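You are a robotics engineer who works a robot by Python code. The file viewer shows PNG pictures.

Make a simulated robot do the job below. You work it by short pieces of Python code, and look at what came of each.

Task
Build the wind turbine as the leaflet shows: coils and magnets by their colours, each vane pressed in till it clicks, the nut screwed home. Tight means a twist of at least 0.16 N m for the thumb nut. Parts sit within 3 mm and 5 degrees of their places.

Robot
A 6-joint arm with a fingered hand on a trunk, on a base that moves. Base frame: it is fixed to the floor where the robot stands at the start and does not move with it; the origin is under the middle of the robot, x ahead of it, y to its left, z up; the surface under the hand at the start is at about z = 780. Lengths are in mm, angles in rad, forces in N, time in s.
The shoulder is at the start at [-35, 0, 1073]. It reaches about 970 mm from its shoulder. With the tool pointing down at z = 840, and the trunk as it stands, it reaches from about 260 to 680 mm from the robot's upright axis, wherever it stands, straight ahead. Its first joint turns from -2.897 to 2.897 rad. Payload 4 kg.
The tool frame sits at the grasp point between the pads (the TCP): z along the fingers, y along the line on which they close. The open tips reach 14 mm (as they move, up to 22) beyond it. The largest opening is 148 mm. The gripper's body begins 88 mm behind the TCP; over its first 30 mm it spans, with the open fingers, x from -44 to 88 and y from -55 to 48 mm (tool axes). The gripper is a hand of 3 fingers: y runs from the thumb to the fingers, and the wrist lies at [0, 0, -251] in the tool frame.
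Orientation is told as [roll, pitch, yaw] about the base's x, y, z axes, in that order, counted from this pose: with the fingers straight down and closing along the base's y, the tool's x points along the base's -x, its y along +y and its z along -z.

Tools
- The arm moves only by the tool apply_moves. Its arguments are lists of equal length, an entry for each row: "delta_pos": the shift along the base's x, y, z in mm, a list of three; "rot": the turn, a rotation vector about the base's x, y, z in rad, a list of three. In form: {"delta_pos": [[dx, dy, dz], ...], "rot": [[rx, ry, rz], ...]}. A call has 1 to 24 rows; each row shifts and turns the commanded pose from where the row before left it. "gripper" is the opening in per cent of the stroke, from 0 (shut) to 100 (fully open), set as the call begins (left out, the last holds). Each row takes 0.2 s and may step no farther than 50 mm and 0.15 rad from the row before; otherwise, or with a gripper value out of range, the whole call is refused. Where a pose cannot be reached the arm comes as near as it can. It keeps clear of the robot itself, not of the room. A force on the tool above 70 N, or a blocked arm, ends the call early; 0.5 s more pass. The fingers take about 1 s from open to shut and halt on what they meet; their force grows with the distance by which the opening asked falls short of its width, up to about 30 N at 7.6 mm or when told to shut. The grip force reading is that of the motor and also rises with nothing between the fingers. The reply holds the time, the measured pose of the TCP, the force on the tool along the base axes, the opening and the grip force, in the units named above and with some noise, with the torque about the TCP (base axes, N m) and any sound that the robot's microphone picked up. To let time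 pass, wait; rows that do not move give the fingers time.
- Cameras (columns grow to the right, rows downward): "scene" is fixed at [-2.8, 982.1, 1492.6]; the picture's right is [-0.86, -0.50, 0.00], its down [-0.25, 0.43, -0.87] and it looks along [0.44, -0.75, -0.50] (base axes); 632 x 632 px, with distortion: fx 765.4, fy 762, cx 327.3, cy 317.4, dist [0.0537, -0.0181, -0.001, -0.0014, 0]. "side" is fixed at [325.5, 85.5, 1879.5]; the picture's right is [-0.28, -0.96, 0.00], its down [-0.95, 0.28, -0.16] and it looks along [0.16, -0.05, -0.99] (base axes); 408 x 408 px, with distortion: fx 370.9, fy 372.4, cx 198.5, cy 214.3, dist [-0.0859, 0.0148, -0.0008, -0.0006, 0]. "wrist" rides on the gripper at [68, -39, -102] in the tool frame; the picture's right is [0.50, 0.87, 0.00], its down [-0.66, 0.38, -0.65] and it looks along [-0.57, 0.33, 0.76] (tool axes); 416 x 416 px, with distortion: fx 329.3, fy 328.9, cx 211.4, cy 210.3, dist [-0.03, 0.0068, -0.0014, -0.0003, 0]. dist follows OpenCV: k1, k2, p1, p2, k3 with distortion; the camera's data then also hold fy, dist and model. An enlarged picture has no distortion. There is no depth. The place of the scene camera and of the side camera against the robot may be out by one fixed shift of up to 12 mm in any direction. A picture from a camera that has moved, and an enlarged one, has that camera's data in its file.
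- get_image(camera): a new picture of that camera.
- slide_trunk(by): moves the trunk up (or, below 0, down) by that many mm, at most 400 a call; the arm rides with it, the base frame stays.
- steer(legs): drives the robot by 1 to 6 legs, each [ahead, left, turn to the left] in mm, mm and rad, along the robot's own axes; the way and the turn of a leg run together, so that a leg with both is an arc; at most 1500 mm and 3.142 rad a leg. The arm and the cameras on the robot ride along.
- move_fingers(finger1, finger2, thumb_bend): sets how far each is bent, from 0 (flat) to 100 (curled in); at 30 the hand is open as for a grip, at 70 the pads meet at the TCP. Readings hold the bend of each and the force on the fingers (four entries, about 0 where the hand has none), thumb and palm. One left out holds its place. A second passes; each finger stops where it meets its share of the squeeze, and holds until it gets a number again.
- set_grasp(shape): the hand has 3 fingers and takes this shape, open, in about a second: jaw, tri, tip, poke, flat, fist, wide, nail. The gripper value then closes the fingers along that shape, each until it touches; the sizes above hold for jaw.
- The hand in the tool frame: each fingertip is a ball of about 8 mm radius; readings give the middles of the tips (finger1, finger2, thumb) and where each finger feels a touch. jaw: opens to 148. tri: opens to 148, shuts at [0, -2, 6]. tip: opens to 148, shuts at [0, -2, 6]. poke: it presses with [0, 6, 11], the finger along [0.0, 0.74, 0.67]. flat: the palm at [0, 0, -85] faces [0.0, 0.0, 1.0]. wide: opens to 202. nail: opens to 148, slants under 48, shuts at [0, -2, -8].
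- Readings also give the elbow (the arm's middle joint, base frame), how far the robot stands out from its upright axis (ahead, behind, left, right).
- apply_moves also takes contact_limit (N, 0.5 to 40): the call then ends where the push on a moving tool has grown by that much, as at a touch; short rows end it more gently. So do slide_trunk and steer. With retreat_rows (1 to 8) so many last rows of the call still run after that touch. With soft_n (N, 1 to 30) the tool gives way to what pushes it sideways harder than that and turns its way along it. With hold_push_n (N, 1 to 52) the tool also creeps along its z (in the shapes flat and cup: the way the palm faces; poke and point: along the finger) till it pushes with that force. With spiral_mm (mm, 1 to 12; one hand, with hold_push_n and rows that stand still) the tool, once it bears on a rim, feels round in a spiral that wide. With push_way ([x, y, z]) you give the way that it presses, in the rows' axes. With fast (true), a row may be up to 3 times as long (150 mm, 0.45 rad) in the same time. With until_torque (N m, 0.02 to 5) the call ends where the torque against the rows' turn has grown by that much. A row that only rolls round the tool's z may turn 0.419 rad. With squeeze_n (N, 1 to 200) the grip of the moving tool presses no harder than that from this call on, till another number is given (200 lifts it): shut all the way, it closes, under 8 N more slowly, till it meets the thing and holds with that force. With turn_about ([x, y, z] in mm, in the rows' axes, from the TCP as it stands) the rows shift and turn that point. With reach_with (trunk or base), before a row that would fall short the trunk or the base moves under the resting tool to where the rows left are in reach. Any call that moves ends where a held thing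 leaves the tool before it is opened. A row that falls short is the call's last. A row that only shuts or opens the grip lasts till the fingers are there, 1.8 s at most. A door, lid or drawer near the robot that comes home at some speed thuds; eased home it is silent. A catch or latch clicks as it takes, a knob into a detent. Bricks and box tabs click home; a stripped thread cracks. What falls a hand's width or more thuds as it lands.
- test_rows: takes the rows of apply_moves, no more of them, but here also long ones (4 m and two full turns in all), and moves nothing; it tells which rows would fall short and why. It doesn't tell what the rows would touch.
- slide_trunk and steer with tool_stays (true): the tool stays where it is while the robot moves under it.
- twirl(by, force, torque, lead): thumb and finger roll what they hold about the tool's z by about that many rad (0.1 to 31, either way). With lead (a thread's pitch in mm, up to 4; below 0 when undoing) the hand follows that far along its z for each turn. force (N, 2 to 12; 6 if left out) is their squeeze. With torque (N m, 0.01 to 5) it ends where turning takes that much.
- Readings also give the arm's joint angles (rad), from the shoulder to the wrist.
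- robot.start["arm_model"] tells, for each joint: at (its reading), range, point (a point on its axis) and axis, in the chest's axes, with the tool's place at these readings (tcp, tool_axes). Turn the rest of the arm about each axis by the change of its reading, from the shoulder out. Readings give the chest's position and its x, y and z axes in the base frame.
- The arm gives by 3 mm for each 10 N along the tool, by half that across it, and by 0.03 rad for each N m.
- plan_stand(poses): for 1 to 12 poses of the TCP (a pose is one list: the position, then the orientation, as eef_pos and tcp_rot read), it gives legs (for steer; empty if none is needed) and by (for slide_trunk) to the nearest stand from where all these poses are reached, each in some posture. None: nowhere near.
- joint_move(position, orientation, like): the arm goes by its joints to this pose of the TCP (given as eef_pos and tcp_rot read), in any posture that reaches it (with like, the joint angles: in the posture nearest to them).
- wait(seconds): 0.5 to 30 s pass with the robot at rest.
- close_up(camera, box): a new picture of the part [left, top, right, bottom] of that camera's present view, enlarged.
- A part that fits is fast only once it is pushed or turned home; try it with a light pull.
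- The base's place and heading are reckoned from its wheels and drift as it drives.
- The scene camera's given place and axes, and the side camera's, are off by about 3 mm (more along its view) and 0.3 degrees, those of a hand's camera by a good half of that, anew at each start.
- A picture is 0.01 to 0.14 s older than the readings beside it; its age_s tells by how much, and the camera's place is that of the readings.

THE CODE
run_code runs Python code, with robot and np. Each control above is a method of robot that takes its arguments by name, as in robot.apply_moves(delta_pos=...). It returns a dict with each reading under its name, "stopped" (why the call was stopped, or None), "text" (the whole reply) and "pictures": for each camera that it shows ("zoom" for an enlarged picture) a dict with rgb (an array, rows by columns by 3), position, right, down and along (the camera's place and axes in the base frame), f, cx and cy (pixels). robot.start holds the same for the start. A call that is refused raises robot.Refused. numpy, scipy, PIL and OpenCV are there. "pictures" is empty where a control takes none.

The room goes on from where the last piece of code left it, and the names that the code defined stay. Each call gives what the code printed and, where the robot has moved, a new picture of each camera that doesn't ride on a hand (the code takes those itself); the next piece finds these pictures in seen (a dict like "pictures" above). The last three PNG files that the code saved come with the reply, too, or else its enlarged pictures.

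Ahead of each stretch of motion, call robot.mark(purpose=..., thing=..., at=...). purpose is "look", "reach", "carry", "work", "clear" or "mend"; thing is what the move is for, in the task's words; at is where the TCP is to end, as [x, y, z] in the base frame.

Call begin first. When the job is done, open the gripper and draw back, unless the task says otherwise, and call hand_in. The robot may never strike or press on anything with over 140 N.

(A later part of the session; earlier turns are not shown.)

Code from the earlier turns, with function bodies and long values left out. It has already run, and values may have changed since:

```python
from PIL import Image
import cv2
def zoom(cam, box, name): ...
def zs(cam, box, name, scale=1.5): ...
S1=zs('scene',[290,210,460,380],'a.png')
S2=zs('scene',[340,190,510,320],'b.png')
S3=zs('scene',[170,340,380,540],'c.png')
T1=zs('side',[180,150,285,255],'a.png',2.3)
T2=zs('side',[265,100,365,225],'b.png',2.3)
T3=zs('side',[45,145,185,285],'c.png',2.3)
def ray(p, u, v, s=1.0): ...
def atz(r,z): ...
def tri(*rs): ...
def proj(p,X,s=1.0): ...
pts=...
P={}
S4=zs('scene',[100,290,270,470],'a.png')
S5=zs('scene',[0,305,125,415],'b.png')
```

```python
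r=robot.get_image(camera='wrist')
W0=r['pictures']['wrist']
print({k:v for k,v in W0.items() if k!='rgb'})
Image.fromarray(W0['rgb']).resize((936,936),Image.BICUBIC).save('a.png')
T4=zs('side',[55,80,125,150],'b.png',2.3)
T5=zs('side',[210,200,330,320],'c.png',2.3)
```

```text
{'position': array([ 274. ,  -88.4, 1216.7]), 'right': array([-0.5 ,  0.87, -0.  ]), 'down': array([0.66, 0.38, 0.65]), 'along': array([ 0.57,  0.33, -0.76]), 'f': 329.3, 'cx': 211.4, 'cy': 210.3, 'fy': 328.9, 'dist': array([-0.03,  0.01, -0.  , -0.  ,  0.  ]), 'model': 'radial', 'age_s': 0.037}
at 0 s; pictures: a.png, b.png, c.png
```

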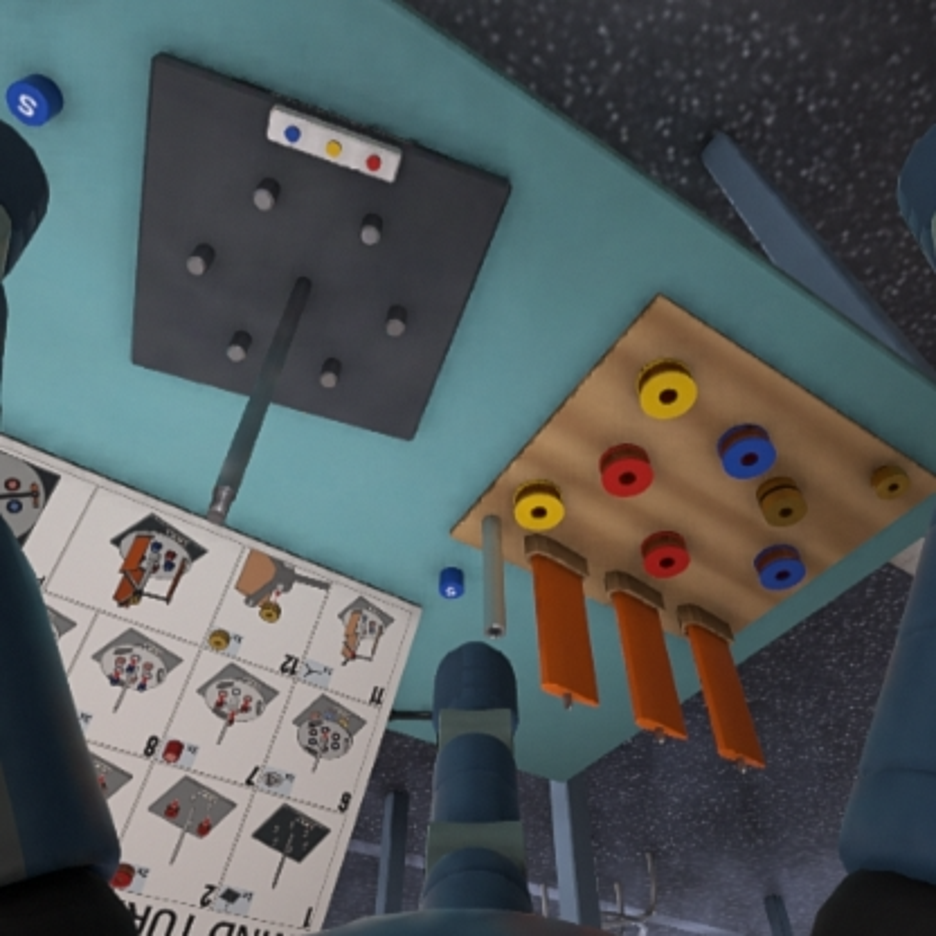

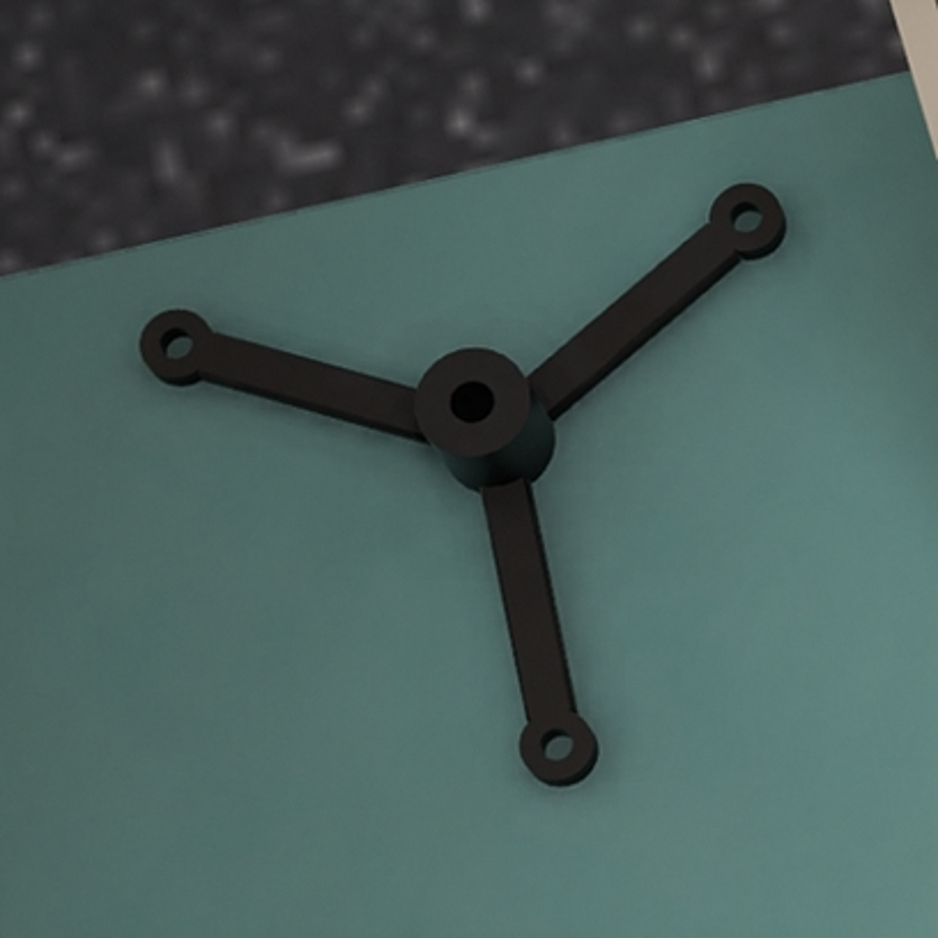

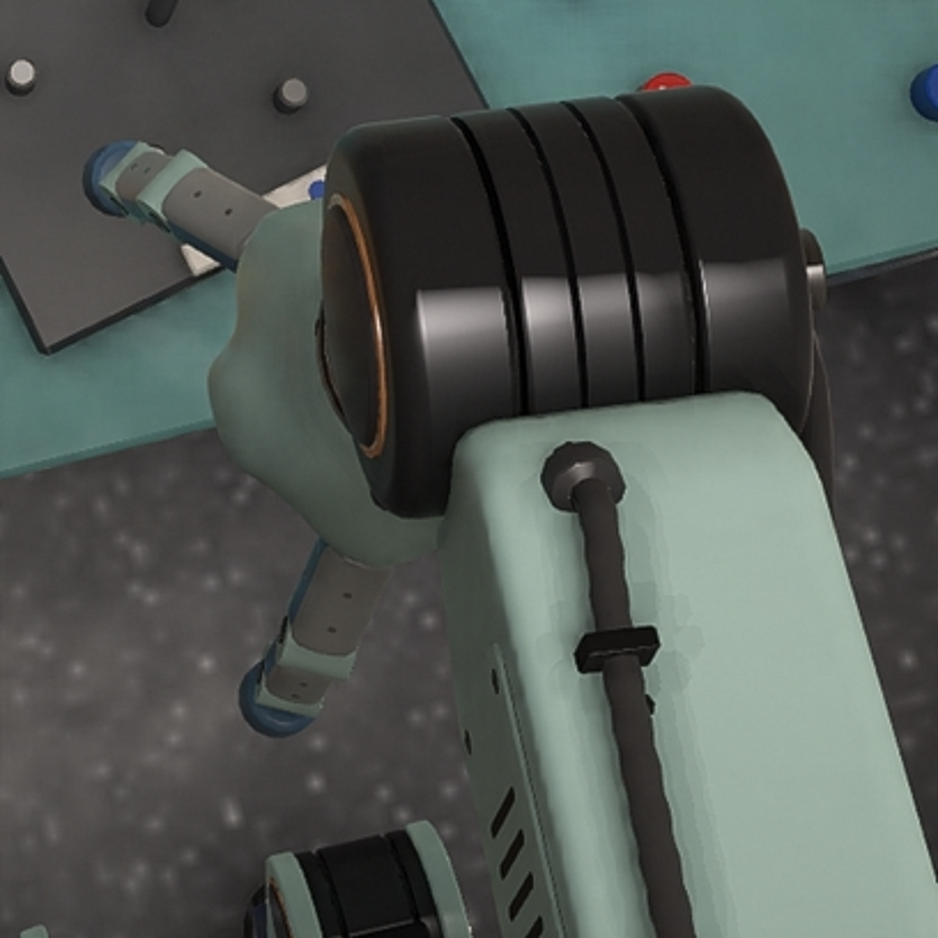

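```python
pts2={'V1pin':(S4,(655,72),T3,(531,189)),
'V2pin':(S4,(450,203),T3,(322,238)),
'V3pin':(S4,(222,349),T3,(113,287)),
'V1te':(S4,(594,151),T3,(471,214)),
'V2te':(S4,(384,289),T3,(263,261)),
'V3te':(S4,(146,443),T3,(54,310)),
'tube top':(S4,(795,109),T3,(692,185)),
'S3':(S4,(592,325),T3,(662,85)),
'sp hub':(S5,(503,423),T4,(472,401)),
'sp a':(S5,(118,588),T4,(177,343)),
'sp b':(S5,(638,291),T4,(746,217)),
'sp c':(S5,(783,605),T4,(557,744)),
}
for k,(a,ua,b,ub) in pts2.items():
    X,e=tri(ray(a,*ua,1.5),ray(b,*ub,2.3)); P[k]=X; print(k,X,e)
P['N3']=atz(ray(S2,675,700,1.5),805.5); print(P['N3'])
# rotor
for k,ua,ub in [('b1',(256,381),(536,176)),('r1',(206,427),(431,212)),('b2',(282,472),(415,318)),('r2',(408,468),(506,390)),('b3',(453,420),(612,354)),('r3',(376,378),(627,246))]:
    X,e=tri(ray(S2,*ua,1.5),ray(T2,*ub,2.3)); P['pk'+k]=X; print(k,X,e,np.linalg.norm((X-P['hub top'])[:2]))
print(atz(ray(T2,281,280,2.3),792),atz(ray(T2,756,300,2.3),792))
# wrist
for k,uv in {'Y2':(668,396),'R1':(627,478),'Y1':(539,511),'B1':(750,458),'R2':(667,562),'B2':(783,575),'brg':(783,508),'nut':(891,485),'pegD':(264,197),'pegC':(198,263),'pegB':(237,351),'pegA':(329,377),'pegF':(396,324),'shaft top':(216,517)}.items():
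    print(k,atz(ray(W0,*uv,2.25),P[k][2])-P[k])
poses=[[*P['hub top'][:2],812,0,0,0],[*P['sp hub'][:2],800,0,0,0],[*P['nut'][:2],800,0,0,0],[*P['S2'][:2],800,0,0,0],[509,-66,1130,0,0,0],[*P['V3pin'][:2],1000,0,0,0],[440,-50,800,0,0,0]]
print(robot.plan_stand(poses=[list(map(float,p)) for p in poses]))
for p in poses: print(p, robot.plan_stand(poses=[list(map(float,p))])['text'])
```

```text
V1pin [637.83 200.86 939.76] [1.08 1.08]
V2pin [642.   285.7  938.89] [1.13 1.13]
V3pin [646.1  370.1  938.05] [1.13 1.13]
V1te [638.99 228.35 927.15] [1.38 1.38]
V2te [643.42 313.26 926.21] [0.88 0.88]
V3te [647.54 398.53 925.62] [0.93 0.93]
tube top [634.17 141.23 899.6 ] [1.25 1.25]
S3 [715.18 147.76 800.36] [1.28 1.28]
sp hub [912.82 270.01 800.5 ] [1.54 1.54]
sp a [957.8  339.06 782.53] [1.74 1.74]
sp b [950.24 197.09 783.72] [1.92 1.92]
sp c [830.36 273.76 783.85] [1.49 1.49]
[ 422.42 -244.36  805.5 ]
b1 [ 666.97 -423.54  798.24] [2.4 2.4] 46.84768810449215
r1 [ 664.69 -376.26  797.56] [2.6 2.6] 47.899865732081814
b2 [ 622.05 -354.83  797.43] [2.01 2.01] 48.18673419812703
r2 [ 581.62 -380.33  798.41] [1.95 1.95] 48.820852899831664
b3 [ 583.98 -427.23  799.24] [2.16 2.16] 47.58919199782191
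r3 [ 626.98 -449.45  798.63] [2.37 2.37] 46.57040561936794
[ 653.19 -309.33  792.  ] [ 589.   -497.25  792.  ]
Y2 [ -2.21 -10.08   0.  ]
R1 [ -2.57 -10.41   0.  ]
Y1 [ -3.96 -10.52   0.  ]
B1 [-3.46 -9.95 -0.  ]
R2 [-2.9  -9.42  0.  ]
B2 [-2.91 -9.04  0.  ]
brg [ -4.69 -14.67   0.  ]
nut [ -3.3  -13.13   0.  ]
pegD [ -4.14 -10.33   0.  ]
pegC [-4.78 -9.49  0.  ]
pegB [-5.03 -9.45  0.  ]
pegA [ -5.35 -10.85   0.  ]
pegF [ -5.34 -10.93   0.  ]
shaft top [-3.62 -9.58  0.  ]
{'stopped': None, 'text': 'legs: None\nby: None', 'legs': None, 'by': None, 'pictures': {}}
[np.float64(624.8975297758695), np.float64(-402.9284572579317), 812, 0, 0, 0] legs: [[150.0, -150.0, 0.0]]
by: 0.0
[np.float64(912.8238987703736), np.float64(270.01174758047125), 800, 0, 0, 0] legs: [[675.0, 675.0, 0.0]]
by: 0.0
[np.float64(440.2098979313149), np.float64(378.61619719197444), 800, 0, 0, 0] legs: [[0.0, 75.0, 0.0]]
by: 0.0
[np.float64(395.46224413070684), np.float64(-349.8872820811237), 800, 0, 0, 0] legs: []
by: 0.0
[509, -66, 1130, 0, 0, 0] legs: [[75.0, 0.0, 0.0]]
by: 0.0
[np.float64(646.0951708251466), np.float64(370.0951856572963), 1000, 0, 0, 0] legs: [[225.0, 75.0, 0.0]]
by: 0.0
[440, -50, 800, 0, 0, 0] legs: []
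by: 0.0
at 0 s; pictures: scene, side
```

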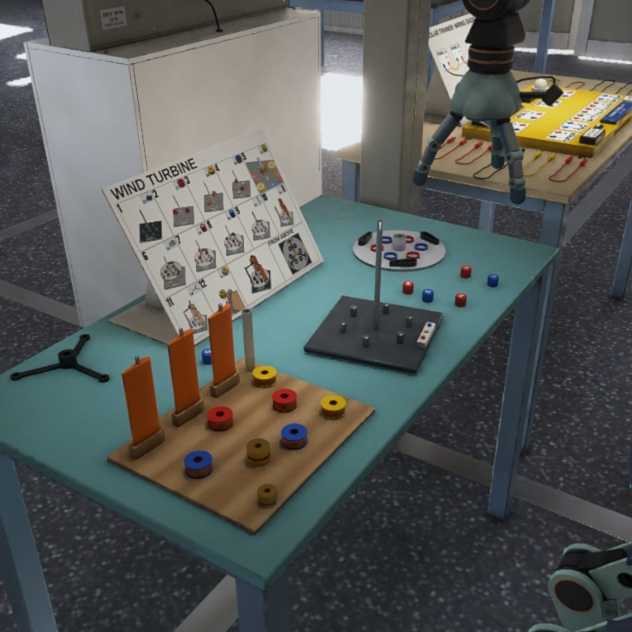

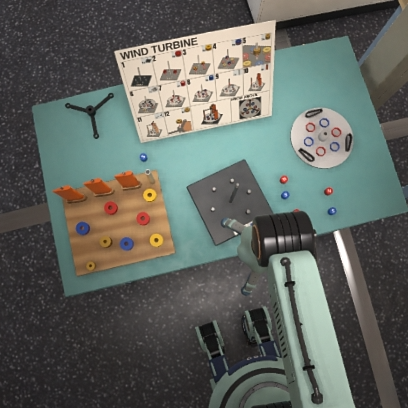

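```python
T6=zs('side',[150,258,300,408],'a.png',2.3)
S7=zs('scene',[432,432,632,632],'b.png')
cur=np.array(robot.start['eef_pos'])
def tr(p,rot=(0,0,0)):
    r=robot.test_rows(delta_pos=[list(map(float,np.array(p)-cur))],rot=[list(map(float,rot))])
    print(p,rot,'->',r['text'])
for p in [(625,-410,812),(910,260,800),(550,368,800),(643,360,930),(643,360,1060),(506,-76,1030),(506,-76,1140),(712,138,800),(590,150,800)]:
    tr(p)
print(atz(ray(robot.start['pictures']['side'],66,295),780),atz(ray(robot.start['pictures']['side'],405,213),780),atz(ray(robot.start['pictures']['side'],33,105),780),atz(ray(robot.start['pictures']['side'],348,37),780))
```

```text
(625, -410, 812) (0, 0, 0) -> would fall short: row 1 (row 1: the arm is stretched; short by 69.0 mm and 0.0 rad; no clear posture reaches the last pose from here; it does with the base 200.0 mm ahead and 0.0 to the left; it does with the tool turned by [-0.367, -0.367, 0.0] rad about the base axes; with reach_with the robot looks for a place from which the rows are in reach)
fingertips at the last pose, as now bent (base frame): [[554.0, -370.0, 806.0], [696.0, -370.0, 806.0], [625.0, -493.0, 806.0]]
(910, 260, 800) (0, 0, 0) -> would fall short: row 1 (row 1: the arm is stretched; short by 305.0 mm and 0.0 rad; no clear posture reaches the last pose from here; it does with the base 450.0 mm ahead and 0.0 to the left; with reach_with the robot looks for a place from which the rows are in reach)
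fingertips at the last pose, as now bent (base frame): [[839.0, 300.0, 794.0], [981.0, 300.0, 794.0], [910.0, 177.0, 794.0]]
(550, 368, 800) (0, 0, 0) -> every row is in reach
fingertips at the last pose, as now bent (base frame): [[479.0, 408.0, 794.0], [621.0, 408.0, 794.0], [550.0, 285.0, 794.0]]
(643, 360, 930) (0, 0, 0) -> would fall short: row 1 (row 1: the arm is stretched; short by 65.0 mm and 0.0 rad; no clear posture reaches the last pose from here; it does with the base 200.0 mm ahead and 0.0 to the left; it does with the tool turned by [0.367, -0.367, 0.0] rad about the base axes; with reach_with the robot looks for a place from which the rows are in reach)
fingertips at the last pose, as now bent (base frame): [[572.0, 400.0, 924.0], [714.0, 400.0, 924.0], [643.0, 277.0, 924.0]]
(643, 360, 1060) (0, 0, 0) -> would fall short: row 1 (row 1: the arm is stretched; short by 99.0 mm and 0.0 rad; no clear posture reaches the last pose from here; it does with the base 200.0 mm ahead and 0.0 to the left; with reach_with the robot looks for a place from which the rows are in reach)
fingertips at the last pose, as now bent (base frame): [[572.0, 400.0, 1054.0], [714.0, 400.0, 1054.0], [643.0, 277.0, 1054.0]]
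(506, -76, 1030) (0, 0, 0) -> every row is in reach
fingertips at the last pose, as now bent (base frame): [[435.0, -36.0, 1024.0], [577.0, -36.0, 1024.0], [506.0, -159.0, 1024.0]]
(506, -76, 1140) (0, 0, 0) -> every row is in reach
fingertips at the last pose, as now bent (base frame): [[435.0, -36.0, 1134.0], [577.0, -36.0, 1134.0], [506.0, -159.0, 1134.0]]
(712, 138, 800) (0, 0, 0) -> would fall short: row 1 (row 1: the arm is stretched; short by 47.0 mm and 0.0 rad; no clear posture reaches the last pose from here; it does with the base 100.0 mm ahead and 0.0 to the left; it does with the tool turned by [0.367, -0.367, 0.0] rad about the base axes; with reach_with the robot looks for a place from which the rows are in reach)
fingertips at the last pose, as now bent (base frame): [[641.0, 178.0, 794.0], [783.0, 178.0, 794.0], [712.0, 55.0, 794.0]]
(590, 150, 800) (0, 0, 0) -> every row is in reach
fingertips at the last pose, as now bent (base frame): [[519.0, 190.0, 794.0], [661.0, 190.0, 794.0], [590.0, 67.0, 794.0]]
[379.2  476.01 780.  ] [ 324.11 -579.29  780.  ] [992.9  448.09 780.  ] [ 938.27 -621.06  780.  ]
at 0 s; pictures: scene, side, a.png, b.png
```

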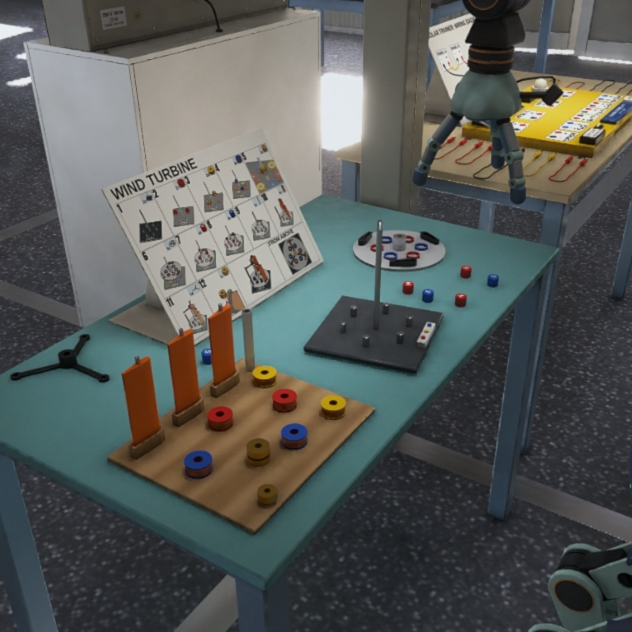

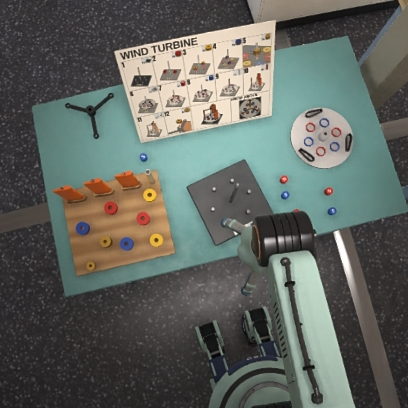

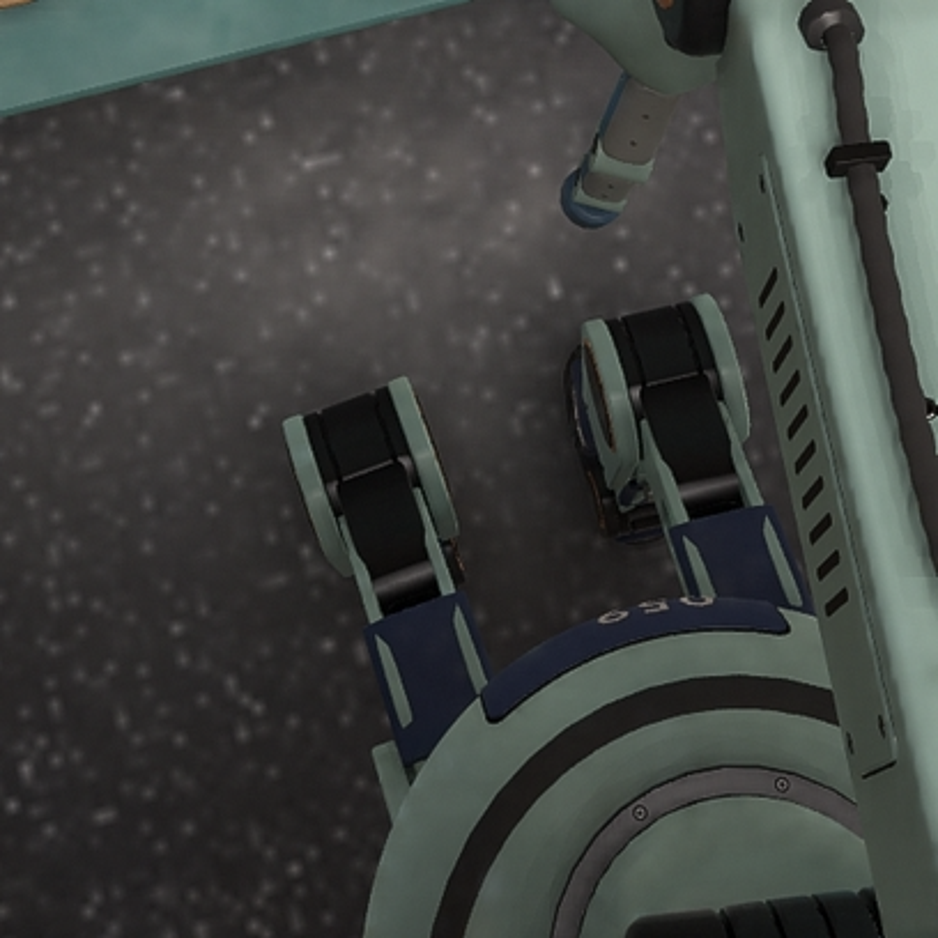

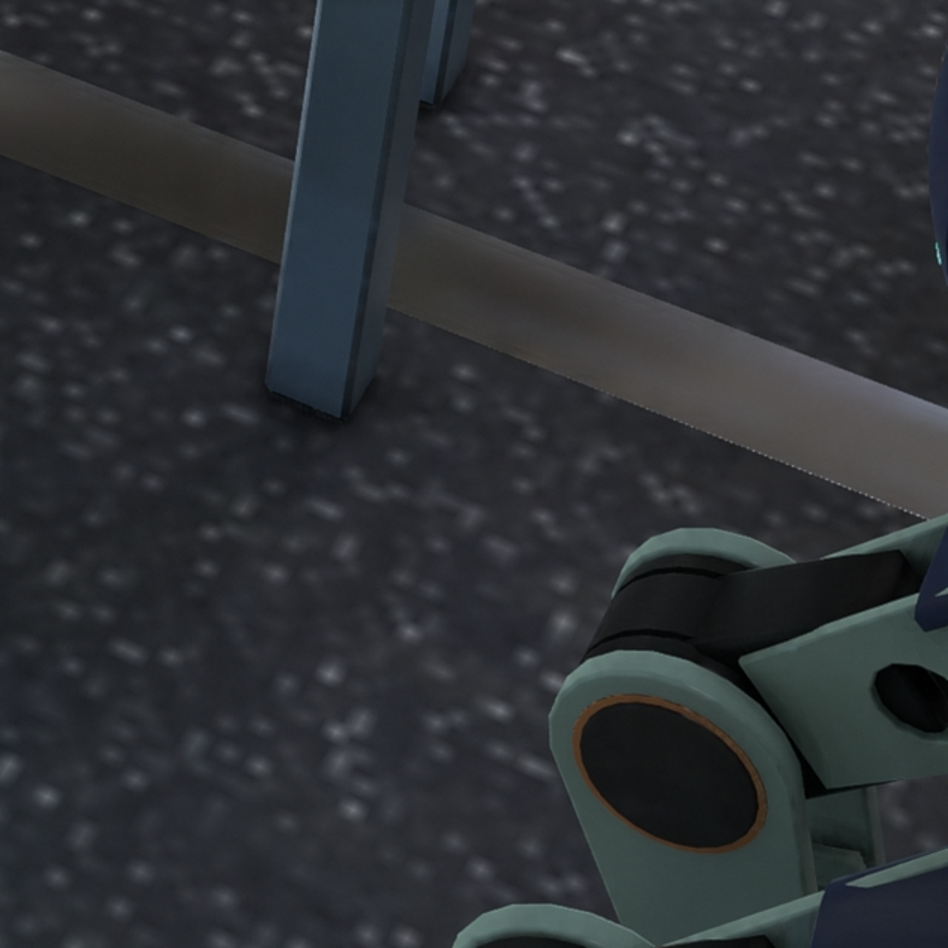

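```python
r=robot.get_image(camera='wrist'); print(r.keys()); print(r['text'])
r=robot.close_up(camera='wrist',box=[100,100,170,170]); print(r.keys()); print(r['text'])
np.set_printoptions(precision=4,suppress=True,linewidth=150)
for i in range(6):
    r=robot.get_image(camera='wrist'); p=r['pictures']['wrist']; print(p['position'],p['right'],p['along'], r.get('eef_pos'), r.get('tcp_rot'), r.get('wrist_force'))
np.set_printoptions(precision=2,suppress=True,linewidth=150)
```

```text
dict_keys(['stopped', 'text', 'taken', 'pictures'])
taken
dict_keys(['stopped', 'text', '5.89 times; it has an f, cx and cy of its own', 'pictures'])
5.89 times; it has an f, cx and cy of its own
[ 274.   -88.4 1216.7] [-0.4997  0.8662 -0.0012] [ 0.5669  0.326  -0.7566] None None None
[ 274.   -88.4 1216.7] [-0.4997  0.8662 -0.0012] [ 0.5669  0.326  -0.7566] None None None
[ 274.   -88.4 1216.7] [-0.4997  0.8662 -0.0012] [ 0.5669  0.326  -0.7566] None None None
[ 274.   -88.4 1216.7] [-0.4997  0.8662 -0.0012] [ 0.5669  0.326  -0.7566] None None None
[ 274.   -88.4 1216.7] [-0.4997  0.8662 -0.0012] [ 0.5669  0.326  -0.7566] None None None
[ 274.   -88.4 1216.7] [-0.4997  0.8662 -0.0012] [ 0.5669  0.326  -0.7566] None None None
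at 0 s; pictures: 044_zoom.png
```

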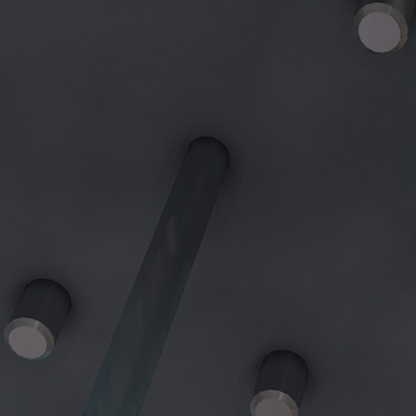

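```python
from scipy.optimize import least_squares
from scipy.ndimage import map_coordinates, gaussian_filter
from scipy.spatial.transform import Rotation as Rot
SZ={'scene':632,'side':408,'wrist':416}
def full(cam):
    p=robot.get_image(camera=cam)['pictures'][cam]; p['cam']=cam; return p
def zoom_at(cam,X,half_mm=None,fp=None,minz=6):
    fp=fp or full(cam)
    u,v=proj(fp,X); n=SZ[cam]
    h=n/minz/2
    if half_mm: h=max(h,half_mm*fp['f']/((np.array(X)-fp['position'])@fp['along']))
    h=min(h,n/2)
    u=np.clip(u,h,n-h); v=np.clip(v,h,n-h)
    box=[int(round(u-h)),int(round(v-h))]; w=int(2*h); box+= [min(box[0]+w,n),min(box[1]+w,n)]
    p=robot.close_up(camera=cam,box=box)['pictures']['zoom']; p['cam']=cam; return p
def projN(p,X):
    X=np.asarray(X,float)-p['position']; z=X@p['along']
    return np.stack([p['f']*(X@p['right'])/z+p['cx'],p.get('fy',p['f'])*(X@p['down'])/z+p['cy']],-1)
def circ(C,r,th,n=(0,0,1)):
    n=np.array(n,float); a=np.cross(n,[0,1,0]); a/=-np.linalg.norm(a); b=np.cross(n,a)
    if a[0]<0: a=-a; b=-b
    return np.asarray(C)+r*(np.outer(np.cos(th),a)+np.outer(np.sin(th),b))
def fitcircle(p,C,r,search=(10,4,2.5),fixr=False,arcs=None,N=90,sig=1.0):
    # fit a level circle (height C[2] kept) to colour edges in an undistorted picture
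    im=gaussian_filter(p['rgb'].astype(float),(sig,sig,0))
    C=np.array(C,float); th=np.linspace(0,2*np.pi,N,endpoint=False)
    if arcs is not None: th=np.concatenate([np.radians(np.linspace(a,b,max(5,int(abs(b-a)/3)))) for a,b in arcs])
    for sr in search:
        q=projN(p,circ(C,r,th)); t=projN(p,circ(C,r,th+0.01))-q; t/=np.linalg.norm(t,axis=1)[:,None]
        nn=np.stack([t[:,1],-t[:,0]],1); s=np.arange(-sr,sr+.01,0.25)
        S=q[:,None,:]+s[None,:,None]*nn[:,None,:]
        val=np.stack([map_coordinates(im[...,c],[S[...,1],S[...,0]],order=3 if sr<3 else 1,mode='nearest',prefilter=False) for c in range(3)],-1)
        g=np.linalg.norm(np.gradient(np.sqrt(val+4),axis=1),axis=2); g=gaussian_filter(g,(0,2))
        j=g.argmax(1); E=S[np.arange(len(th)),j]; ok=(j>0)&(j<len(s)-1)
        def res(x):
            qq=projN(p,circ([x[0],x[1],C[2]],r if fixr else x[2],th)); return np.append((((qq-E)*nn).sum(1))[ok],1e-3*(x[2]-r))
        o=least_squares(res,[C[0],C[1],r],loss='cauchy',f_scale=0.7)
        C[:2]=o.x[:2]; r=r if fixr else o.x[2]
    return C,r,np.median(np.abs(o.fun))
def draw(p,items,s=1.5,crop=None):
    im=np.array(Image.fromarray(p['rgb']).resize((int(p['rgb'].shape[1]*s),int(p['rgb'].shape[0]*s)),Image.BICUBIC))
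    for C,r in items:
        q=(projN(p,circ(C,r,np.linspace(0,2*np.pi,36,endpoint=False)))+.5)*s-.5
        for a in q: cv2.circle(im,(int(round(a[0]*16)),int(round(a[1]*16))),12,(0,255,0),-1,cv2.LINE_AA,4)
    return im
def mosaic(ims,name,cols=4,size=300):
    ims=[np.array(Image.fromarray(i).resize((size,size),Image.LANCZOS)) for i in ims]
    while len(ims)%cols: ims.append(np.zeros((size,size,3),np.uint8))
    Image.fromarray(np.vstack([np.hstack(ims[i:i+cols]) for i in range(0,len(ims),cols)])).save(name)
def cropat(p,im,C,half,s):
    u,v=(projN(p,np.array([C]))[0]+.5)*s; h=half*p['f']*s/((np.array(C)-p['position'])@p['along'])
    return np.array(Image.fromarray(im).crop((int(u-h),int(v-h),int(u+h),int(v+h))))
OBS=[]  # (name, camera, picture data, pixel, weight, stand)
def addobs(name,p,uv,sig=0.3,stand=0):
    OBS.append(dict(name=name,cam=p['cam'],p={k:v for k,v in p.items() if k!='rgb'},uv=np.array(uv,float),sig=sig,stand=stand))
man={}
for k,(a,ua,b,ub) in {**pts,**pts2}.items(): man[k]={'scene':ray(a,*ua,1.5),'side':ray(b,*ub,2.3)}
for k,uv in {'Y2':(668,396),'R1':(627,478),'Y1':(539,511),'B1':(750,458),'R2':(667,562),'B2':(783,575),'brg':(784,512),'nut':(892,487),'pegD':(264,197),'pegC':(198,263),'pegB':(237,351),'pegA':(329,377),'pegF':(396,324),'shaft top':(216,517)}.items(): man[k]['wrist']=ray(W0,*uv,2.25)
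FP={c:full(c) for c in SZ}
names=['Y1','Y2','R1','R2','B1','B2','brg','nut','pegA','pegB','pegC','pegD']
rad={'brg':5.4,'nut':4.2}
for cam,fn in zip(SZ,'abc'):
    ims=[]
    for k in names:
        C0=atz(man[k][cam],P[k][2]); p=zoom_at(cam,C0,fp=FP[cam])
        r0=4.2 if k.startswith('peg') else rad.get(k,6.5)
        C,r,e=fitcircle(p,C0,r0,search=(4,3,2) if k.startswith('peg') else (6,3,2))
        it=[(C,r)]; s=f'{cam} {k} {C} r {r:.2f} e {e:.2f}'
        if k[0] in 'YRB':
            C2,r2,e2=fitcircle(p,C,19,search=(4,2,2)); it.append((C2,r2)); s+=f' | {C2} r {r2:.2f} e {e2:.2f}'
        print(s); addobs(k,p,projN(p,[C])[0])
        ims.append(cropat(p,draw(p,it,3),C,12 if k.startswith('peg') else 28,3))
    mosaic(ims,fn+'.png')
```

```text
scene Y1 [594.04 159.36 807.22] r 6.34 e 0.06 | [593.97 159.61 807.22] r 18.95 e 0.03
scene Y2 [458.86 175.31 807.6 ] r 6.36 e 0.07 | [458.66 175.54 807.6 ] r 18.89 e 0.25
scene R1 [532.02 196.86 807.15] r 6.40 e 0.03 | [531.92 197.01 807.15] r 18.93 e 0.01
scene R2 [590.12 281.14 806.01] r 6.43 e 0.01 | [590.02 281.28 806.01] r 18.92 e 0.23
scene B1 [473.16 261.93 806.7 ] r 6.36 e 0.04 | [473.01 262.15 806.7 ] r 18.93 e 0.21
scene B2 [554.23 376.43 805.32] r 6.39 e 0.04 | [554.1  376.62 805.32] r 18.95 e 0.22
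scene brg [495.8  318.55 812.06] r 5.28 e 0.01
scene nut [439.91 378.65 803.94] r 4.18 e 0.03
scene pegA [556.55 -27.98 816.84] r 4.51 e 0.18
scene pegB [567.35 -87.57 816.77] r 4.47 e 0.11
scene pegC [ 520.9  -125.24  817.53] r 4.38 e 0.12
scene pegD [ 464.25 -104.17  817.88] r 4.43 e 0.19
side Y1 [592.17 158.31 807.22] r 6.35 e 0.01 | [592.08 158.26 807.22] r 18.98 e 0.01
side Y2 [457.65 174.48 807.6 ] r 6.37 e 0.01 | [457.69 174.47 807.6 ] r 18.92 e 0.01
side R1 [530.53 195.82 807.15] r 6.39 e 0.05 | [530.32 195.77 807.15] r 18.93 e 0.04
side R2 [588.41 280.46 806.01] r 6.38 e 0.03 | [588.13 280.2  806.01] r 19.03 e 0.24
side B1 [471.98 261.4  806.7 ] r 6.26 e 0.03 | [471.95 261.4  806.7 ] r 18.99 e 0.07
side B2 [553.16 375.93 805.32] r 6.20 e 0.05 | [552.99 375.75 805.32] r 19.08 e 0.24
side brg [494.93 318.15 812.06] r 5.17 e 0.01
side nut [439.85 378.29 803.94] r 4.08 e 0.00
side pegA [553.78 -29.09 816.84] r 4.52 e 0.01
side pegB [564.12 -87.88 816.77] r 4.52 e 0.01
side pegC [ 517.93 -125.99  817.53] r 4.50 e 0.01
side pegD [ 461.9  -105.18  817.88] r 4.51 e 0.05
wrist Y1 [591.17 149.84 807.22] r 6.33 e 0.03 | [591.1  149.8  807.22] r 18.85 e 0.24
wrist Y2 [456.73 165.35 807.6 ] r 6.37 e 0.02 | [456.62 165.32 807.6 ] r 18.79 e 0.24
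wrist R1 [529.51 187.28 807.15] r 6.42 e 0.01 | [529.4  187.18 807.15] r 18.77 e 0.22
wrist R2 [587.32 272.7  806.01] r 6.38 e 0.02 | [587.22 272.55 806.01] r 18.81 e 0.21
wrist B1 [470.22 251.86 806.7 ] r 5.27 e 0.32 | [470.15 251.66 806.7 ] r 19.84 e 0.42
wrist B2 [551.79 368.48 805.32] r 6.31 e 0.10 | [551.61 368.24 805.32] r 18.82 e 0.20
wrist brg [493.5  309.83 812.06] r 5.23 e 0.02
wrist nut [437.98 369.64 803.94] r 4.11 e 0.20
wrist pegA [550.5  -38.7  816.84] r 4.01 e 0.45
wrist pegB [561.1  -96.54 816.77] r 4.29 e 0.47
wrist pegC [ 514.93 -134.64  817.53] r 4.00 e 0.39
wrist pegD [ 459.1  -114.67  817.88] r 4.10 e 0.44
at 0 s; pictures: a.png, b.png, c.png
```

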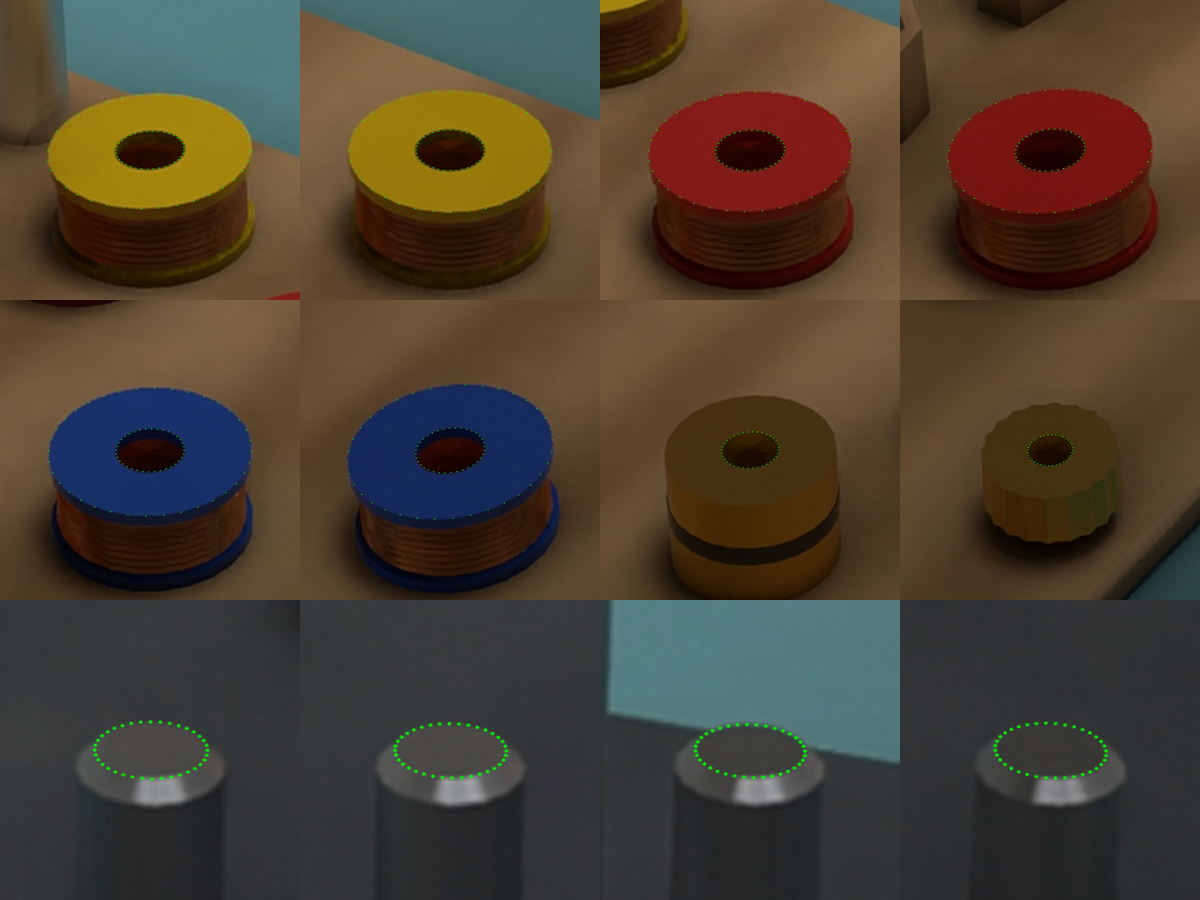

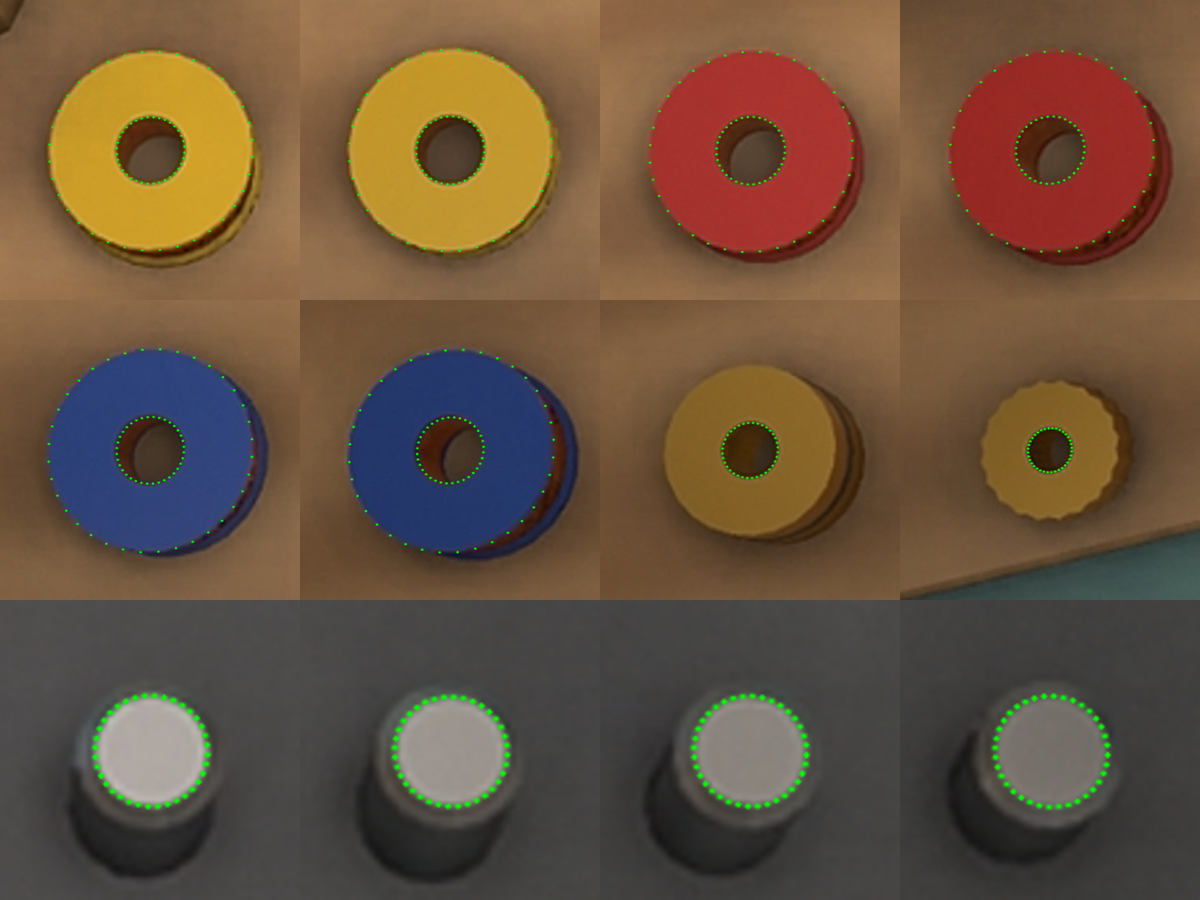

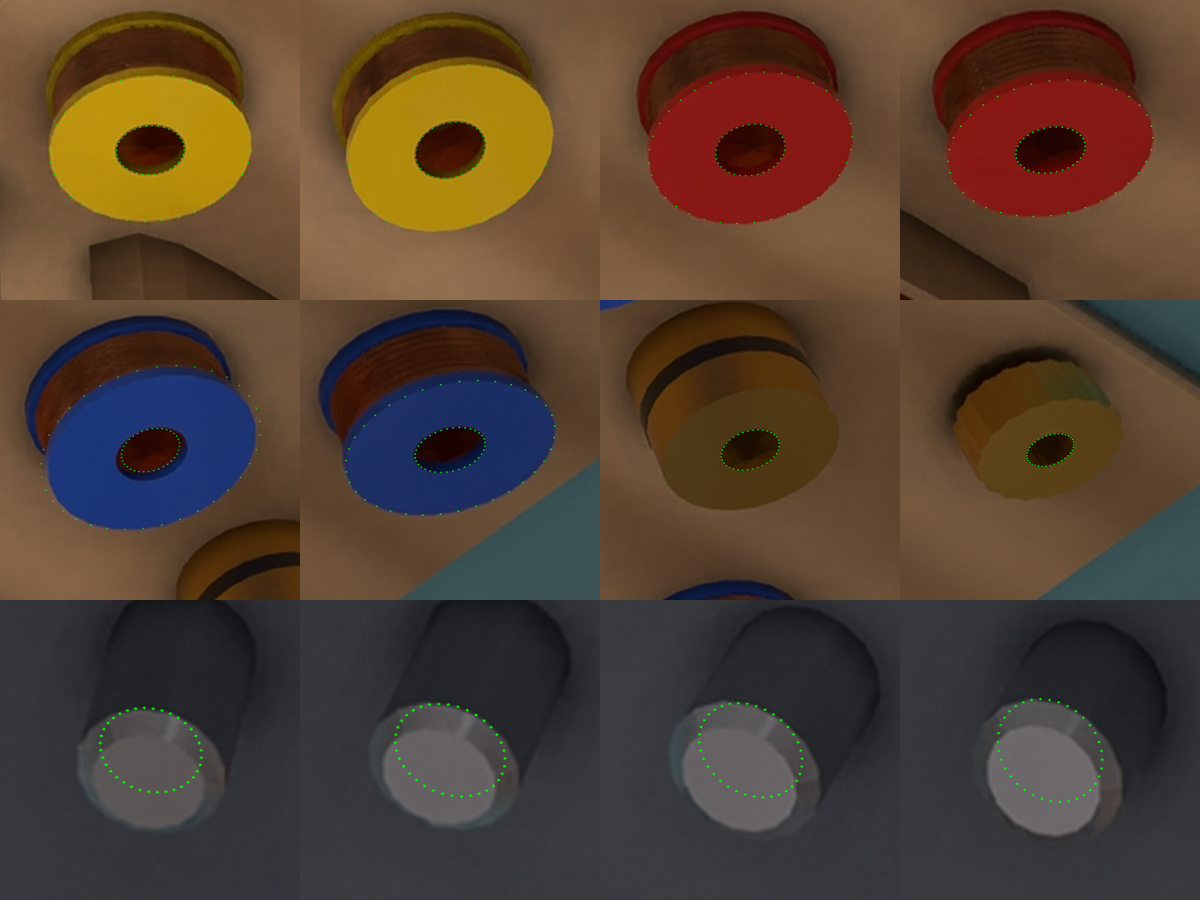

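```python
OBS[:]=[o for o in OBS if not(o['cam']=='wrist' and (o['name'].startswith('peg') or o['name']=='B1'))]
ims=[]
def meas(cam,k,C0,r0,search=(4,3,2),sig=0.3,fixr=False,arcs=None,fp=None,half=None,stand=0,add=True,quiet=False):
    p=zoom_at(cam,C0,half_mm=r0*1.4,fp=fp or FP[cam])
    C,r,e=fitcircle(p,C0,r0,search=search,fixr=fixr,arcs=arcs)
    if not quiet: print(f'{cam} {k} {C} r {r:.2f} e {e:.2f}')
    if add: addobs(k,p,projN(p,[C])[0],sig,stand)
    ims.append(cropat(p,draw(p,[(C,r)],3),C,half or max(12,r0*1.6),3))
    return C,r,e
for k,c in {'pegA':(550.5+1.3,-38.7+.5),'pegB':(561.1+1.3,-96.54-.4),'pegC':(514.93+1.5,-134.64-.5),'pegD':(459.1+1.5,-114.67-.2)}.items():
    meas('wrist',k,[*c,P[k][2]],4.5,search=(2,2,1.5),fixr=True,sig=0.5)
meas('wrist','B1',[470.9,252.7,806.7],6.35,search=(2,2,1.5),fixr=True)
meas('wrist','pegF',[495.2,-18.0,817],4.5,search=(2,2,1.5),fixr=True,sig=0.5)
meas('side','pegF',atz(man['pegF']['side'],817),4.5)
meas('scene','pegF',atz(man['pegF']['scene'],817),4.5)
P['pegE']=P['pegD']+P['pegF']-(P['pegA']+P['pegD'])/2
meas('scene','pegE',atz(ray(S1,615,683,1.5),817.5),4.5)
meas('wrist','pegE',[449.4,-55.8,817.5],4.5,search=(2,2,1.5),fixr=True,sig=0.5)
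for k,r0 in [('hub top',5.4),('sp hub',5),('sp a',3.5),('sp b',3.5),('sp c',3.5),('tube top',5.4),('shaft top',3.3)]:
    for cam in ['scene','side']:
        meas(cam,k,atz(man[k][cam],P[k][2]),r0,search=(3,2,2),sig=0.5 if k=='shaft top' else 0.3)
mosaic(ims,'a.png',cols=6,size=220)
```

```text
wrist pegA [551.66 -38.34 816.84] r 4.50 e 0.37
wrist pegB [562.23 -97.04 816.77] r 4.50 e 0.35
wrist pegC [ 516.13 -135.18  817.53] r 4.50 e 0.26
wrist pegD [ 460.74 -114.73  817.88] r 4.50 e 0.39
wrist B1 [470.93 252.86 806.7 ] r 6.35 e 0.01
wrist pegF [494.94 -17.98 817.  ] r 4.50 e 0.48
side pegF [497.8   -8.23 817.  ] r 4.52 e 0.00
scene pegF [499.99  -7.26 817.  ] r 4.46 e 0.07
scene pegE [453.91 -45.43 817.5 ] r 4.41 e 0.04
wrist pegE [449.29 -55.78 817.5 ] r 4.50 e 0.27
scene hub top [ 627.26 -402.4   821.65] r 5.14 e 0.02
side hub top [ 622.33 -403.77  821.65] r 5.14 e 0.00
scene sp hub [914.85 270.25 800.5 ] r 5.21 e 0.01
side sp hub [911.01 269.13 800.5 ] r 5.05 e 0.01
scene sp a [960.   339.09 782.53] r 3.83 e 0.01
side sp a [954.85 337.82 782.53] r 2.85 e 0.26
scene sp b [952.93 197.08 783.72] r 3.76 e 0.01
side sp b [947.02 195.94 783.72] r 2.96 e 0.25
scene sp c [832.21 274.07 783.85] r 3.79 e 0.01
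side sp c [827.89 272.8  783.85] r 3.10 e 0.26
scene tube top [635.44 142.15 899.6 ] r 5.23 e 0.22
side tube top [632.65 140.68 899.6 ] r 5.60 e 0.01
scene shaft top [ 511.44  -67.07 1004.26] r 2.81 e 0.04
side shaft top [ 507.69  -67.11 1004.26] r 3.06 e 0.02
at 0 s; pictures: a.png
```

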